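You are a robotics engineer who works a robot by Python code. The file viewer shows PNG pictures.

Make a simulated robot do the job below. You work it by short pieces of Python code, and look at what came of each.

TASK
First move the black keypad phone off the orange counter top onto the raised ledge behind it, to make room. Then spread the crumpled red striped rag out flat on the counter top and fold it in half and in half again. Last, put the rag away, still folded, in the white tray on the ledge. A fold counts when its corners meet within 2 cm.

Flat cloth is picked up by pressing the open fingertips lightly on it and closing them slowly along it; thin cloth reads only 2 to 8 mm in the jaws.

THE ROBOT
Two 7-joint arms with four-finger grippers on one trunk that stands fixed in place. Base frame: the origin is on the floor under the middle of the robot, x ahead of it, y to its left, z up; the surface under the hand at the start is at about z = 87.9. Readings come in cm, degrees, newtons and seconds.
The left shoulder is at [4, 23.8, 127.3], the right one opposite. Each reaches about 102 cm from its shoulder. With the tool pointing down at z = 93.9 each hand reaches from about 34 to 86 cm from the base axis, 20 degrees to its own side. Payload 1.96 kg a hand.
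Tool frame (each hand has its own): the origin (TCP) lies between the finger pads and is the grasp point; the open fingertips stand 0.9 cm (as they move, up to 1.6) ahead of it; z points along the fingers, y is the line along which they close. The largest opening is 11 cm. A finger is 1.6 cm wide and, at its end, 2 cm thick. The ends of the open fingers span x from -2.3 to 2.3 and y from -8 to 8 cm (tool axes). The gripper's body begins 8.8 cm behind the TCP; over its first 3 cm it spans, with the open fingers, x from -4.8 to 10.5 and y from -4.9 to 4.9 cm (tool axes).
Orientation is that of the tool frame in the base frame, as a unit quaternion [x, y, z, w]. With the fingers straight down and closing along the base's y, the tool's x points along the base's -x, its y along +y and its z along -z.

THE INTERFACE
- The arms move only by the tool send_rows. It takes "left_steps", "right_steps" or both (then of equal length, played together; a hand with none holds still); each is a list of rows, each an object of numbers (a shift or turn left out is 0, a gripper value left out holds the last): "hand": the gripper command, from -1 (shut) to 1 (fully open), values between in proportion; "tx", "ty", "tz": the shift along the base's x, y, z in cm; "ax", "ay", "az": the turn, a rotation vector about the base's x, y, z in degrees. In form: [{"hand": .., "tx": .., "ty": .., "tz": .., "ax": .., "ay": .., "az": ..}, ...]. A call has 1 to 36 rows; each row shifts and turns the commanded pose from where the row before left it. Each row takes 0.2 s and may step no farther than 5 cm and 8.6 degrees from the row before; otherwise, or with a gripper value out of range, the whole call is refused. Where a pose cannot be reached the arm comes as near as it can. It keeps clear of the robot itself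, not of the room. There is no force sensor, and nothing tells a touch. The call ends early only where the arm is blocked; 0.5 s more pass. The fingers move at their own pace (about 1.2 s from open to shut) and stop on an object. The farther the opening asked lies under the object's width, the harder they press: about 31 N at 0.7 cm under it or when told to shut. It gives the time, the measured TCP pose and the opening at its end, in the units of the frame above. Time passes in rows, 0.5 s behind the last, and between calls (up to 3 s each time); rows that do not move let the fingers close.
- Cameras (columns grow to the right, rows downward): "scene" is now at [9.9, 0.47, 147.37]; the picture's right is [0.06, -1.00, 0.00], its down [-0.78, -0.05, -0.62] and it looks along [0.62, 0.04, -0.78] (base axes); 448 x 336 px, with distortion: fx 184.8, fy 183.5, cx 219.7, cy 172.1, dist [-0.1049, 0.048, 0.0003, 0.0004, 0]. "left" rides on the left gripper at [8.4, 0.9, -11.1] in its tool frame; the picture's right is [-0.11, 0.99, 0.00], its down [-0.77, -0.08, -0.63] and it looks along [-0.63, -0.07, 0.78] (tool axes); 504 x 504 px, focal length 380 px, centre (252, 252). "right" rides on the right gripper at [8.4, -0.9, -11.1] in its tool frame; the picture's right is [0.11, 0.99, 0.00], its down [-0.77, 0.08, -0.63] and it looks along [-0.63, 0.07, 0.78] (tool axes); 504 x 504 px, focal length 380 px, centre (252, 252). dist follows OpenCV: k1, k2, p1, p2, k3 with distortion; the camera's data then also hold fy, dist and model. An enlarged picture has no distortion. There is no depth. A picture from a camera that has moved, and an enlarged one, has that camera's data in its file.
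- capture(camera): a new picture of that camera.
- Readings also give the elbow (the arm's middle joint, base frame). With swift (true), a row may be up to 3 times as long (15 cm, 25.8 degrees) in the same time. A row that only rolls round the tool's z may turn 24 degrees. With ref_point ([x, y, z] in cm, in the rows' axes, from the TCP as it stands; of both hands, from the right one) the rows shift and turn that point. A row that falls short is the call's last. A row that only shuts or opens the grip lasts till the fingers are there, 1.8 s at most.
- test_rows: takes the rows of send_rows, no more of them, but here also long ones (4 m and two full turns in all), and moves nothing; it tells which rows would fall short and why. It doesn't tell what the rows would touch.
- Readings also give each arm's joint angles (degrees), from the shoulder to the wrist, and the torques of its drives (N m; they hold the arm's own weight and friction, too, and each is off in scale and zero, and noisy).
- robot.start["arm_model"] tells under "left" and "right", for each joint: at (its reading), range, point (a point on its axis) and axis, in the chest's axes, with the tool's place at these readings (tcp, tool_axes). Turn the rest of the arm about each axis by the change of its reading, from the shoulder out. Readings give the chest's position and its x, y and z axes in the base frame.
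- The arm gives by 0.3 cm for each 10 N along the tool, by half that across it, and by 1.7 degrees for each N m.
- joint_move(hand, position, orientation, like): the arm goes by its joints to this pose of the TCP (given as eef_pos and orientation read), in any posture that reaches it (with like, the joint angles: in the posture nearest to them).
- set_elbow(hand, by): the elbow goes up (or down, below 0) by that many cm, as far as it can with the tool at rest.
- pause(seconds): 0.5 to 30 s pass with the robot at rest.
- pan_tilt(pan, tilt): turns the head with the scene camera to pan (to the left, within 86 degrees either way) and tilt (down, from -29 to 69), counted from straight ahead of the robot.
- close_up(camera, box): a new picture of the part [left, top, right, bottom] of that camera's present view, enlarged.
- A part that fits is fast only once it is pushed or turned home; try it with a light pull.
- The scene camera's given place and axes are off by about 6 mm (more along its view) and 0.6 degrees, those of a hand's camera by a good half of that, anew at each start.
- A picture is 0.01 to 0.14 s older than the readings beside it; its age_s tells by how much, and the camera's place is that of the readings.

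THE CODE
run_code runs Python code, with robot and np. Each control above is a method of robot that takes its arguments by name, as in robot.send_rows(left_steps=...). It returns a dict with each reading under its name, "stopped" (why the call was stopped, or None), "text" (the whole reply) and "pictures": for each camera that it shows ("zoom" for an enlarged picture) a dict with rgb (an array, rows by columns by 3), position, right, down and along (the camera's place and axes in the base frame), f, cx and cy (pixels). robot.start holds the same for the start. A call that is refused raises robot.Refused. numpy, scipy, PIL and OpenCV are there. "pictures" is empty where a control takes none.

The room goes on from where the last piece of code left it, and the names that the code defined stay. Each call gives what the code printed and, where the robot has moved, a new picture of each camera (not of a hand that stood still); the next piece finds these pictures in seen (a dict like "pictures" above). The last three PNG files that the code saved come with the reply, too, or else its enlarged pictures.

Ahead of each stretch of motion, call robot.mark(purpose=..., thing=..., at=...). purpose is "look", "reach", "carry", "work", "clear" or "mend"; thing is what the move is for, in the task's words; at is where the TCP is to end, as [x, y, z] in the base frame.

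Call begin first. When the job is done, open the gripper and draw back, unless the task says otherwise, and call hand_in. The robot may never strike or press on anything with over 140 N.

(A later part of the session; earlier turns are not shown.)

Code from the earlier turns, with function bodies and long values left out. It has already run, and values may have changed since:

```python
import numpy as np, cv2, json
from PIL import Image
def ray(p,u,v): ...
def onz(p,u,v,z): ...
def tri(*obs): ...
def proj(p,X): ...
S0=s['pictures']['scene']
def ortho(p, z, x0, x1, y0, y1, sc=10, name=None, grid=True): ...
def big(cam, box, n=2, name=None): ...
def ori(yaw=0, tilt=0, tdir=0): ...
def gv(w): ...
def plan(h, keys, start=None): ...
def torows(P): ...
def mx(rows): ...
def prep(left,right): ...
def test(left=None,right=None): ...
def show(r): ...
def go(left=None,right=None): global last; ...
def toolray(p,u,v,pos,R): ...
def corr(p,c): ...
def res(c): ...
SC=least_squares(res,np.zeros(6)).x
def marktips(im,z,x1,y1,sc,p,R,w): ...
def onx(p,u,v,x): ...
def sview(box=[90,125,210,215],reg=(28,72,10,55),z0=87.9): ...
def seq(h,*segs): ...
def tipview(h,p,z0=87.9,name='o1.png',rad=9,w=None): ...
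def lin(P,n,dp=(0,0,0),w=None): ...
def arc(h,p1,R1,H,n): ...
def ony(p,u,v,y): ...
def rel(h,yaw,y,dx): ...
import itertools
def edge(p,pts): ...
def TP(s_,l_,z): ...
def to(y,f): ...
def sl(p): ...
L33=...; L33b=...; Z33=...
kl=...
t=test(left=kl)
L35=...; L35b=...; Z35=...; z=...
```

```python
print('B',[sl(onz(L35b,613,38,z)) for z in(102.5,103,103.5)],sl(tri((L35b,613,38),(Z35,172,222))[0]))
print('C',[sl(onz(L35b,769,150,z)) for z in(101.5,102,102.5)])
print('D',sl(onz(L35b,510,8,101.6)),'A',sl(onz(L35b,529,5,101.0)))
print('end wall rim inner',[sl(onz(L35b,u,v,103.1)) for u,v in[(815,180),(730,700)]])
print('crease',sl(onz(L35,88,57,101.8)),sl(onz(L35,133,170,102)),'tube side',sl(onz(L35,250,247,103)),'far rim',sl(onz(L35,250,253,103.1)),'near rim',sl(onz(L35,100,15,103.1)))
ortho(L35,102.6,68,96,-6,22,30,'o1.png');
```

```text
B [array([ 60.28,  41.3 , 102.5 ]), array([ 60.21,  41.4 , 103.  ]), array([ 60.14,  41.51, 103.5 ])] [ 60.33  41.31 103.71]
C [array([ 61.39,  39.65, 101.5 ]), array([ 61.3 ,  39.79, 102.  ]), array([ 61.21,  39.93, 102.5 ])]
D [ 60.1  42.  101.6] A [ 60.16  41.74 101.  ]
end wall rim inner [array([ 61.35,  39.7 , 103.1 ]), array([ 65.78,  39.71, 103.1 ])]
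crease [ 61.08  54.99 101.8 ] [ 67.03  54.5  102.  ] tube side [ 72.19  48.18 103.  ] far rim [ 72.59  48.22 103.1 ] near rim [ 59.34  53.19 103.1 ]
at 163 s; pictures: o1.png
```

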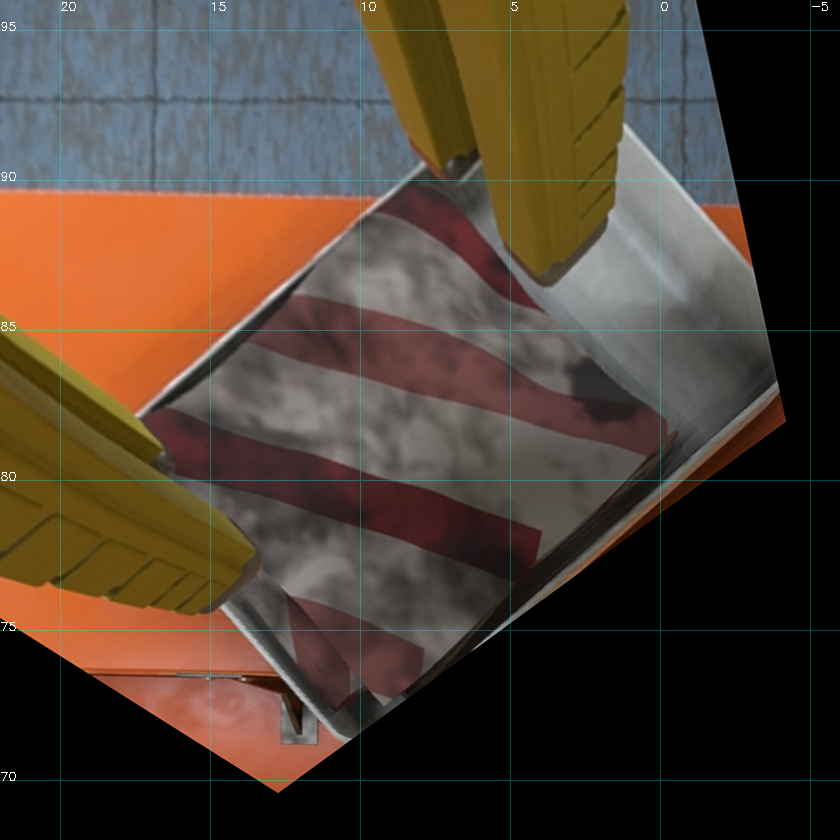

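```python
robot.mark(purpose='mend',thing='red striped rag',at=[float(v) for v in TP(62.8,45.9,103.8)])
Pl=seq('left',[(5,TP(63.0,47.2,106.5),to(41.7,0),1.5),(9,TP(62.8,47.2,103.65),None,1.0)],[(5,TP(62.8,45.9,103.65),None,None)])
t=test(left=Pl)
if 'every row' in t['text']:
    r=go(left=Pl);print(r['left_joint torques'])
    L36=robot.capture(camera='left')['pictures']['left']
    z=robot.close_up(camera='scene',box=[185,88,245,128])['pictures']['zoom'];Z36=corr(z,SC)
    Image.fromarray(z['rgb']).resize((z['rgb'].shape[1]*2,z['rgb'].shape[0]*2),Image.LANCZOS).save('b1.png')
    L36b=big('left',[304,60,504,260],2,'b2.png')
```

```text
{'left_steps': (14, (np.float64(1.33), np.float64(1.18)))}
every row is in reach
left [77.34, 7.52, 103.85] err [-0.08  0.01  0.2 ] [-0.25  0.03  0.24] open 1.16 q [96.1, 6.0, -109.7, 45.0, -101.6, 97.2, -131.1] elbow [48.13, 25.16, 131.1]
right [48.0, -22.02, 116.06] err [ 0.   -0.02  0.06] [ 0.11  0.11 -0.11] open 8.01 q [111.4, 46.7, -98.9, 120.5, -108.3, 107.5, -141.8] elbow [34.95, -54.03, 139.07]
stopped None t 166.5
[38.42, 1.68, 5.85, -1.16, 0.07, 0.56, -0.06]
at 167 s; pictures: scene, left, b1.png, b2.png
```

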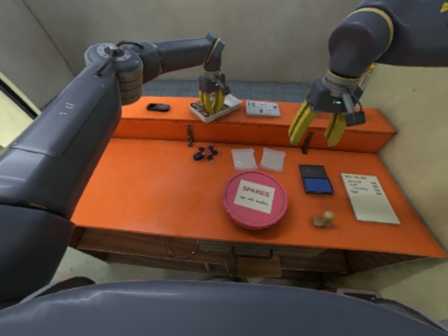

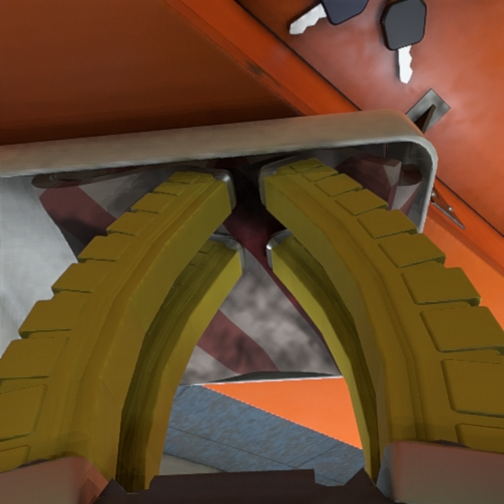

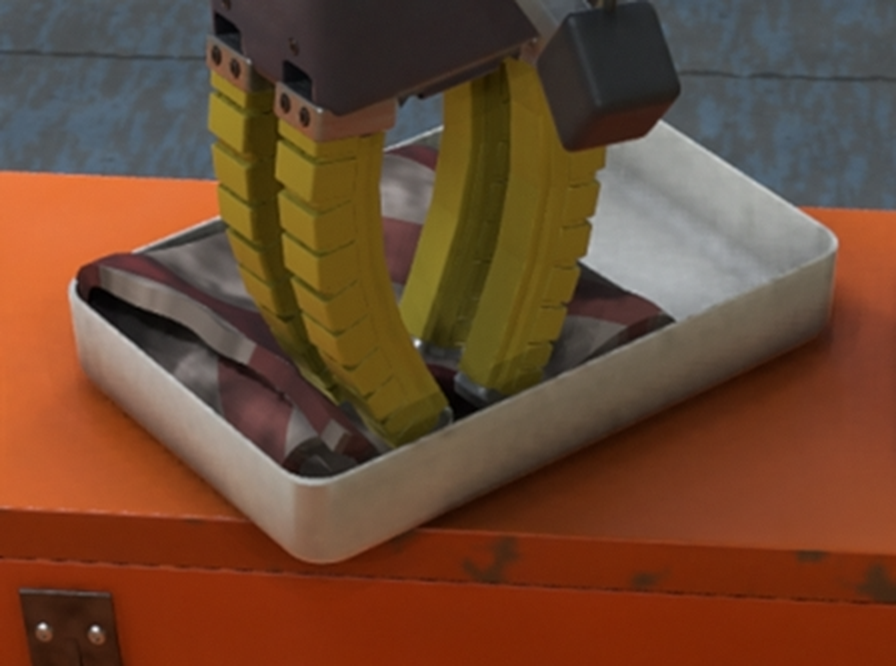

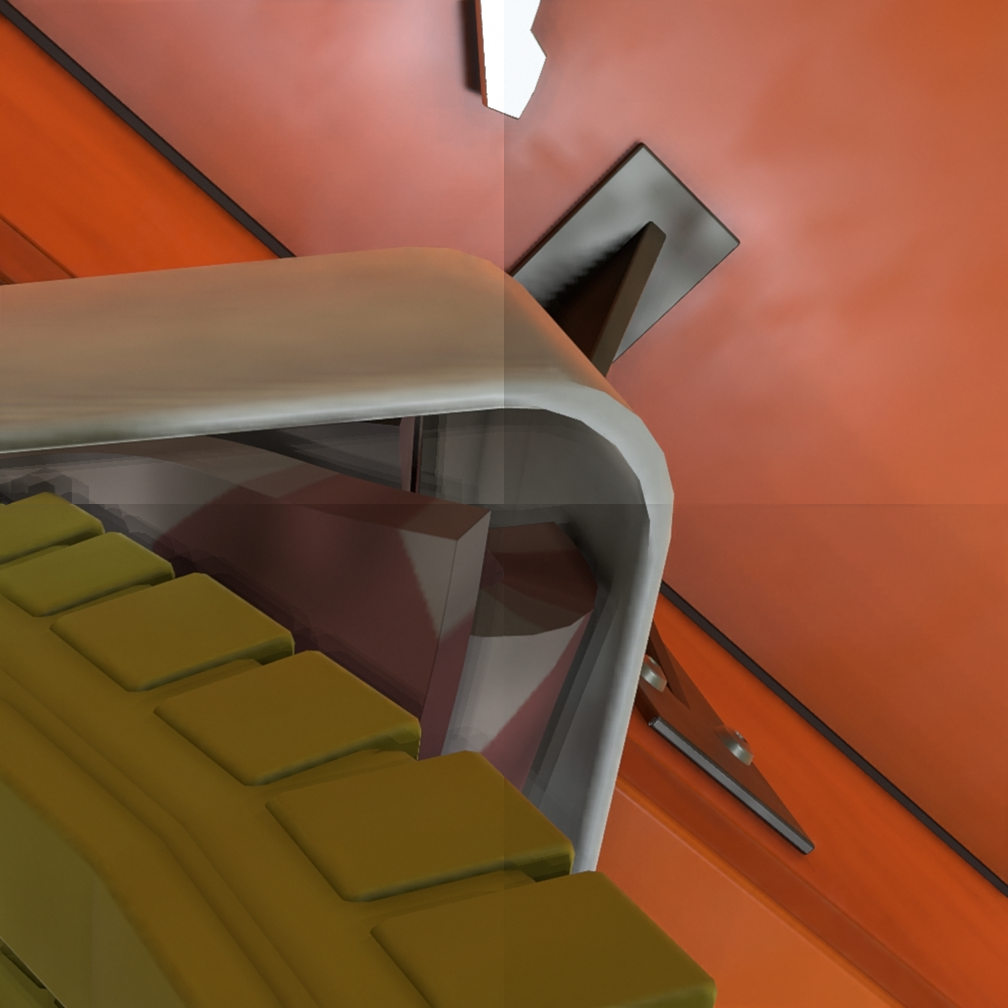

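```python
print('D edge',sl(onz(L36b,402,450,101.7)),'A edge',sl(onz(L36b,419,450,101.1)))
print('C',[ (sl(onz(L36b,555,523,z)),sl(onz(L36b,490,524,z))) for z in(100.6,101.0)],'C bend',sl(onz(L36b,597,590,101.6)))
print('B',[sl(onz(L36b,472,525,z)) for z in(103.5,104)])
print('wall',sl(onz(L36b,625,680,103.1)),sl(onz(L36b,300,424,103.1)))
```

```text
D edge [ 60.65  40.83 101.7 ] A edge [ 60.95  40.51 101.1 ]
C [(array([ 61.93,  39.19, 100.6 ]), array([ 61.88,  39.7 , 100.6 ])), (array([ 61.72,  39.35, 101.  ]), array([ 61.67,  39.85, 101.  ]))] C bend [ 62.    39.18 101.6 ]
B [array([ 60.36,  40.9 , 103.5 ]), array([ 60.1 ,  41.08, 104.  ])]
wall [ 61.87  39.52 103.1 ] [ 59.74  41.94 103.1 ]
at 167 s; pictures: none, as the robot has not moved
```

```python
Pl=seq('left',[(3,TP(62.8,45.3,103.65),None,None)])
r=go(left=Pl)
robot.mark(purpose='clear',thing='red striped rag',at=[float(v) for v in TP(63.5,44,110)])
r=go(left=[(3,TP(62.8,45.3,106),None,1.5),(8,TP(63.5,44,110),None,8.0)])
L37=robot.capture(camera='left')['pictures']['left']
z=robot.close_up(camera='scene',box=[185,88,245,128])['pictures']['zoom'];Z37=corr(z,SC)
Image.fromarray(z['rgb']).resize((z['rgb'].shape[1]*2,z['rgb'].shape[0]*2),Image.LANCZOS).save('b1.png')
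u,v=proj(L37,TP(61,40.7,102));print(u,v)
v=max(v,50)
L37b=big('left',[u-50,v-50,u+50,v+50],2,'b2.png')
```

```text
left [77.13, 8.14, 103.85] err [0.11 0.19 0.2 ] [-0.25  0.03  0.24] open 1.16 q [96.4, 7.2, -109.6, 47.2, -101.7, 96.8, -130.1] elbow [47.83, 26.09, 131.14]
right [47.99, -22.01, 116.07] err [-0.01 -0.01  0.07] [ 0.11  0.11 -0.11] open 8.01 q [111.4, 46.7, -98.9, 120.5, -108.3, 107.5, -141.7] elbow [34.95, -54.03, 139.07]
stopped None t 167.4
left [76.73, 9.6, 110.04] err [0.05 0.21 0.04] [-0.15  0.07  0.14] open 8.06 q [101.7, 9.2, -110.1, 49.3, -100.6, 101.4, -132.4] elbow [47.28, 27.99, 135.33]
right [48.01, -22.02, 116.06] err [ 0.01 -0.02  0.06] [ 0.11  0.11 -0.11] open 8.01 q [111.4, 46.7, -98.9, 120.5, -108.3, 107.5, -141.7] elbow [34.95, -54.03, 139.07]
stopped None t 169.5
312.6909781787204 91.40754102825156
at 169 s; pictures: scene, left, b1.png, b2.png
```

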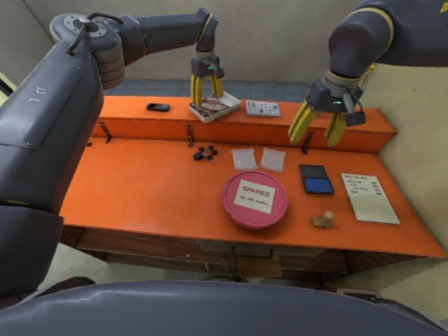

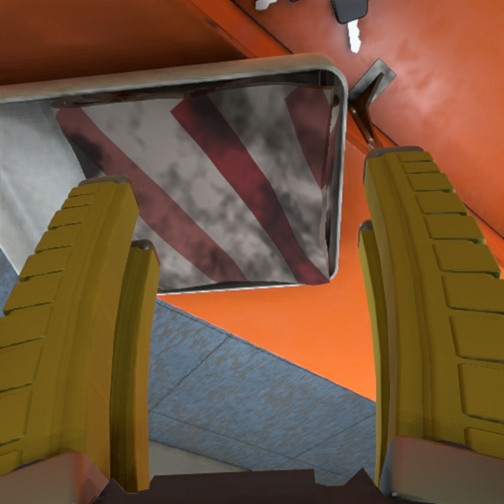

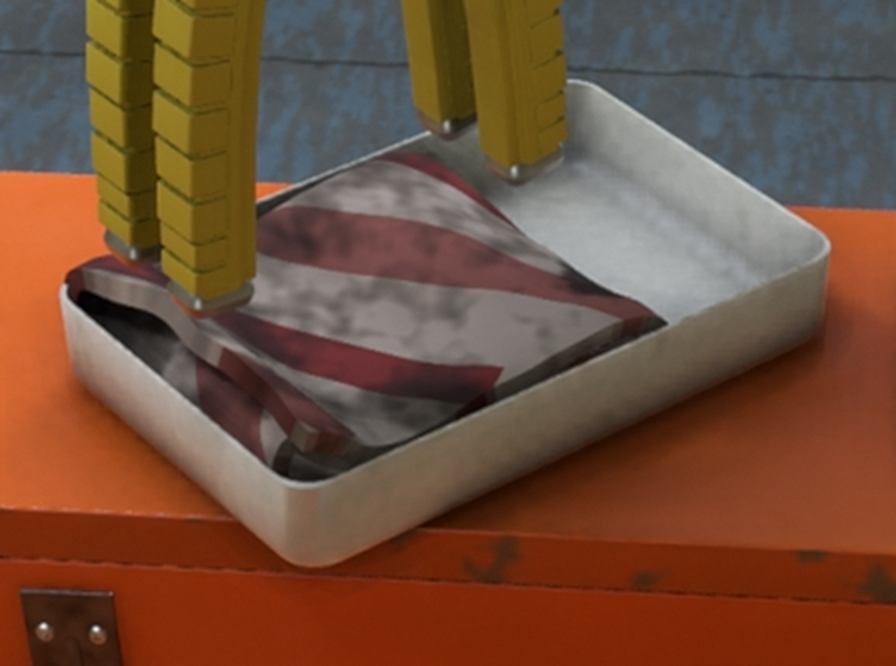

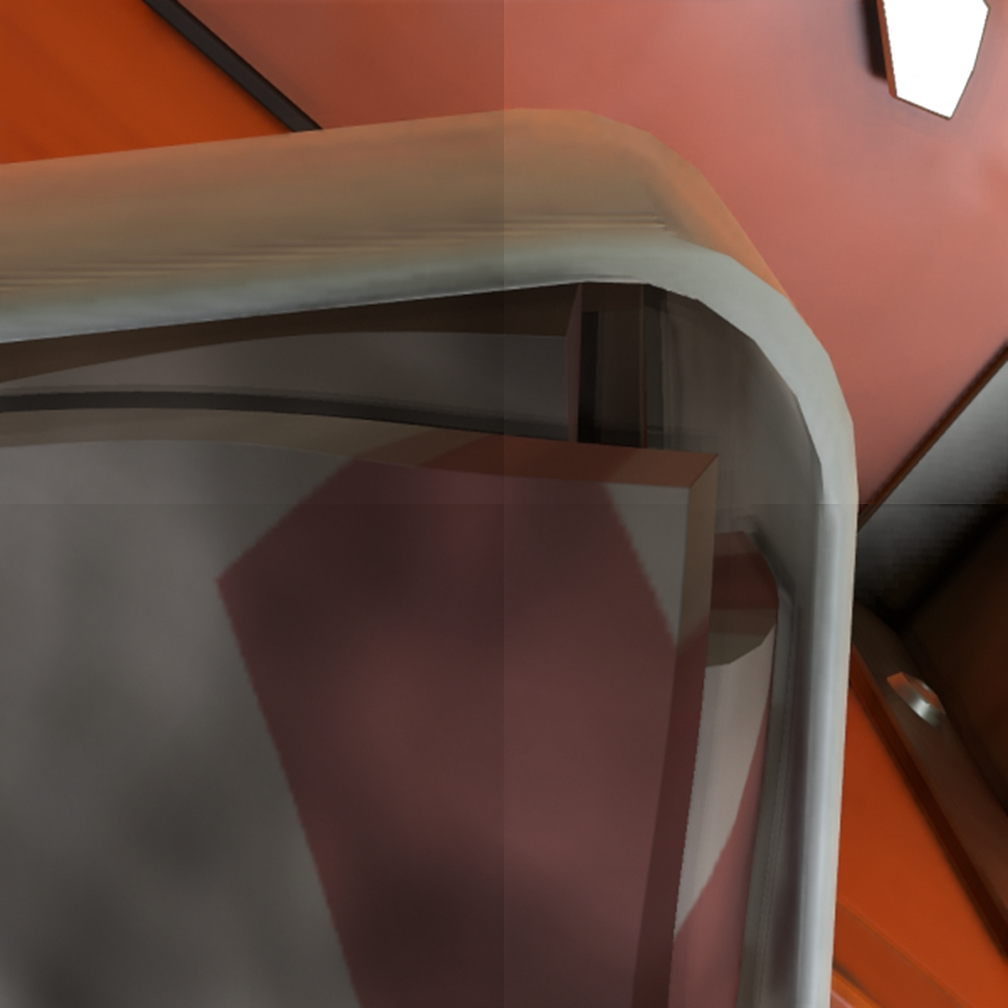

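```python
Bt=tri((L37b,690,488),(Z37,152,213));print('B',sl(Bt[0]),Bt[1])
for zC in(100.7,101.2):
    K=dict(A=sl(onz(L37b,645,290,100.95)),D=sl(onz(L37b,574,312,101.5)),C=sl(onz(L37b,722,533,zC)),B=sl(onz(L37b,703,471,Bt[0][2]-0.25)))
    print(K,{a+b:round(float(np.linalg.norm((K[a]-K[b])[:2])),2) for a,b in itertools.combinations(K,2)})
print('wall',sl(onz(L37b,300,313,103.1)),sl(onz(L37b,810,700,103.1)))
```

```text
B [ 60.41  40.07 104.73] [0.29, 0.29]
{'A': array([ 60.38,  39.89, 100.95]), 'D': array([ 60.31,  40.31, 101.5 ]), 'C': array([ 61.65,  39.43, 100.7 ]), 'B': array([ 60.21,  40.18, 104.48])} {'AD': 0.43, 'AC': 1.35, 'AB': 0.34, 'DC': 1.6, 'DB': 0.16, 'CB': 1.62}
{'A': array([ 60.38,  39.89, 100.95]), 'D': array([ 60.31,  40.31, 101.5 ]), 'C': array([ 61.49,  39.52, 101.2 ]), 'B': array([ 60.21,  40.18, 104.48])} {'AD': 0.43, 'AC': 1.17, 'AB': 0.34, 'DC': 1.42, 'DB': 0.16, 'CB': 1.44}
wall [ 59.78  41.71 103.1 ] [ 61.69  39.43 103.1 ]
at 169 s; pictures: none, as the robot has not moved
```

```python
robot.mark(purpose='clear',thing='red striped rag',at=[50,32,121])
r=go(left=[(4,[73,13,115],None,9.5),(14,[50,32,121],ori(35),11)])
z=robot.close_up(camera='scene',box=[135,80,295,175])['pictures']['zoom'];Z38=corr(z,SC)
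Image.fromarray(z['rgb']).resize((z['rgb'].shape[1]*2,z['rgb'].shape[0]*2),Image.LANCZOS).save('b1.png')
z=robot.close_up(camera='scene',box=[185,88,245,128])['pictures']['zoom']
Image.fromarray(z['rgb']).resize((z['rgb'].shape[1]*2,z['rgb'].shape[0]*2),Image.LANCZOS).save('b2.png')
Sn=robot.capture(camera='scene')['pictures']['scene']
Image.fromarray(np.vstack([S0['rgb'][60:260],Sn['rgb'][60:260]])).resize((1008,900),Image.LANCZOS).save('b3.png')
```

```text
left [50.11, 32.11, 120.98] err [ 0.11  0.11 -0.02] [-0.29 -0.21  0.17] open 10.83 q [124.8, 55.1, -110.6, 112.8, -104.4, 109.9, -126.1] elbow [27.37, 58.62, 142.04]
right [48.01, -22.02, 116.06] err [ 0.01 -0.02  0.06] [ 0.11  0.11 -0.11] open 8.01 q [111.4, 46.7, -98.9, 120.5, -108.3, 107.5, -141.7] elbow [34.95, -54.03, 139.07]
stopped None t 172.7
at 173 s; pictures: scene, left, b1.png, b2.png, b3.png
```

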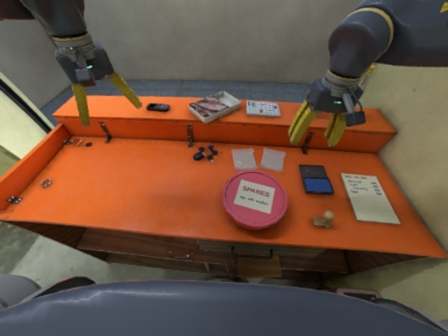

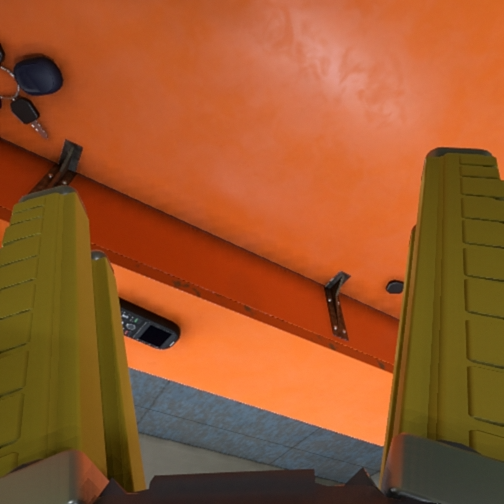

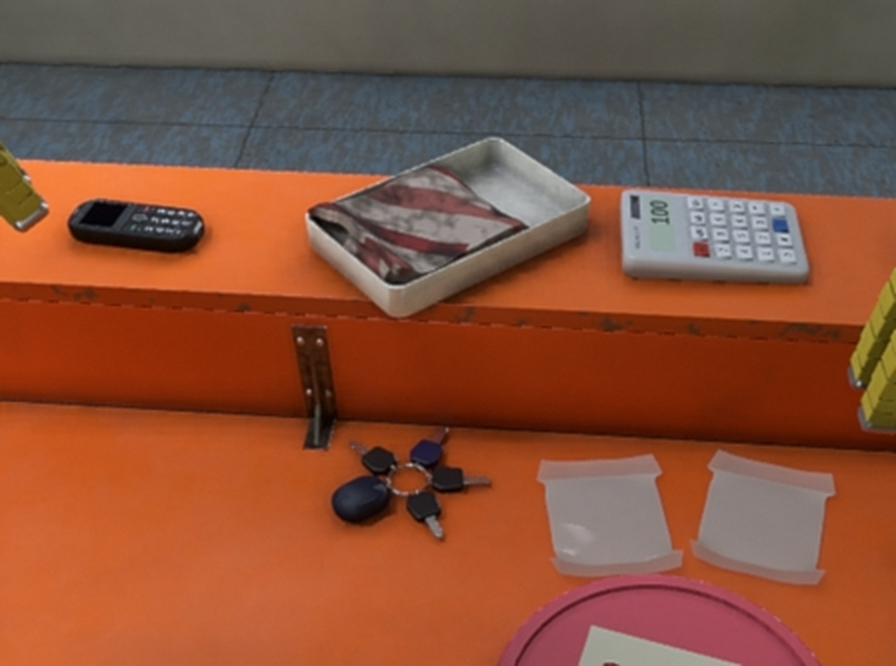

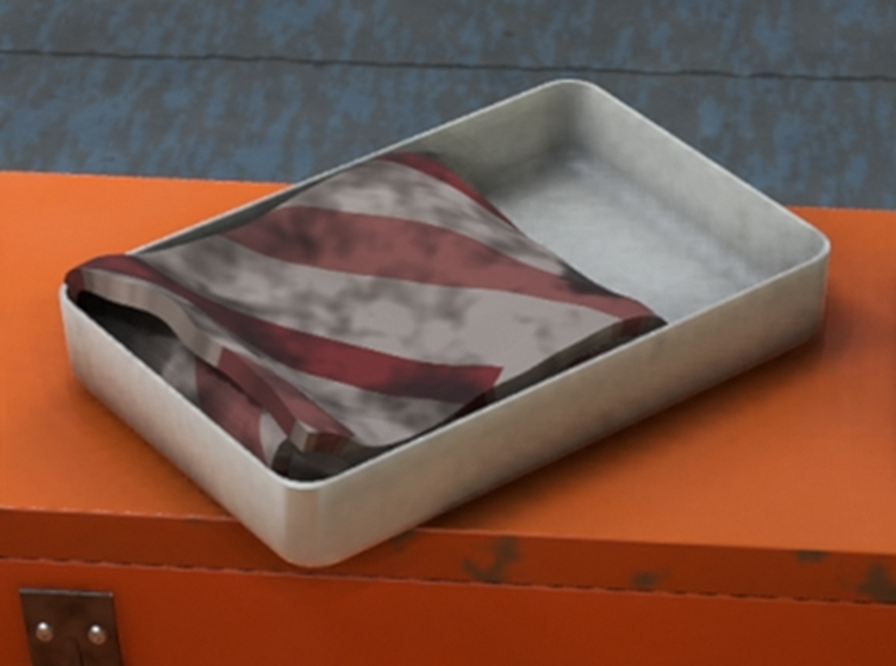

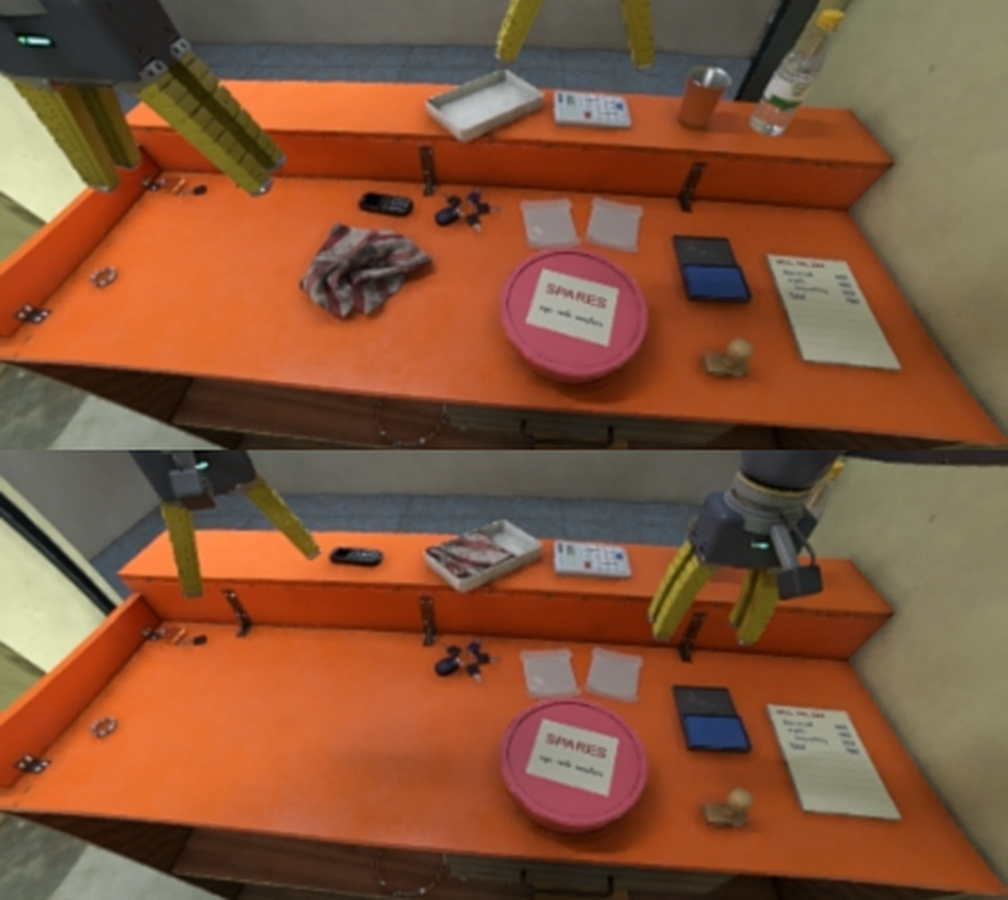

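Request:
hand_in()

```text
Handed in.
```

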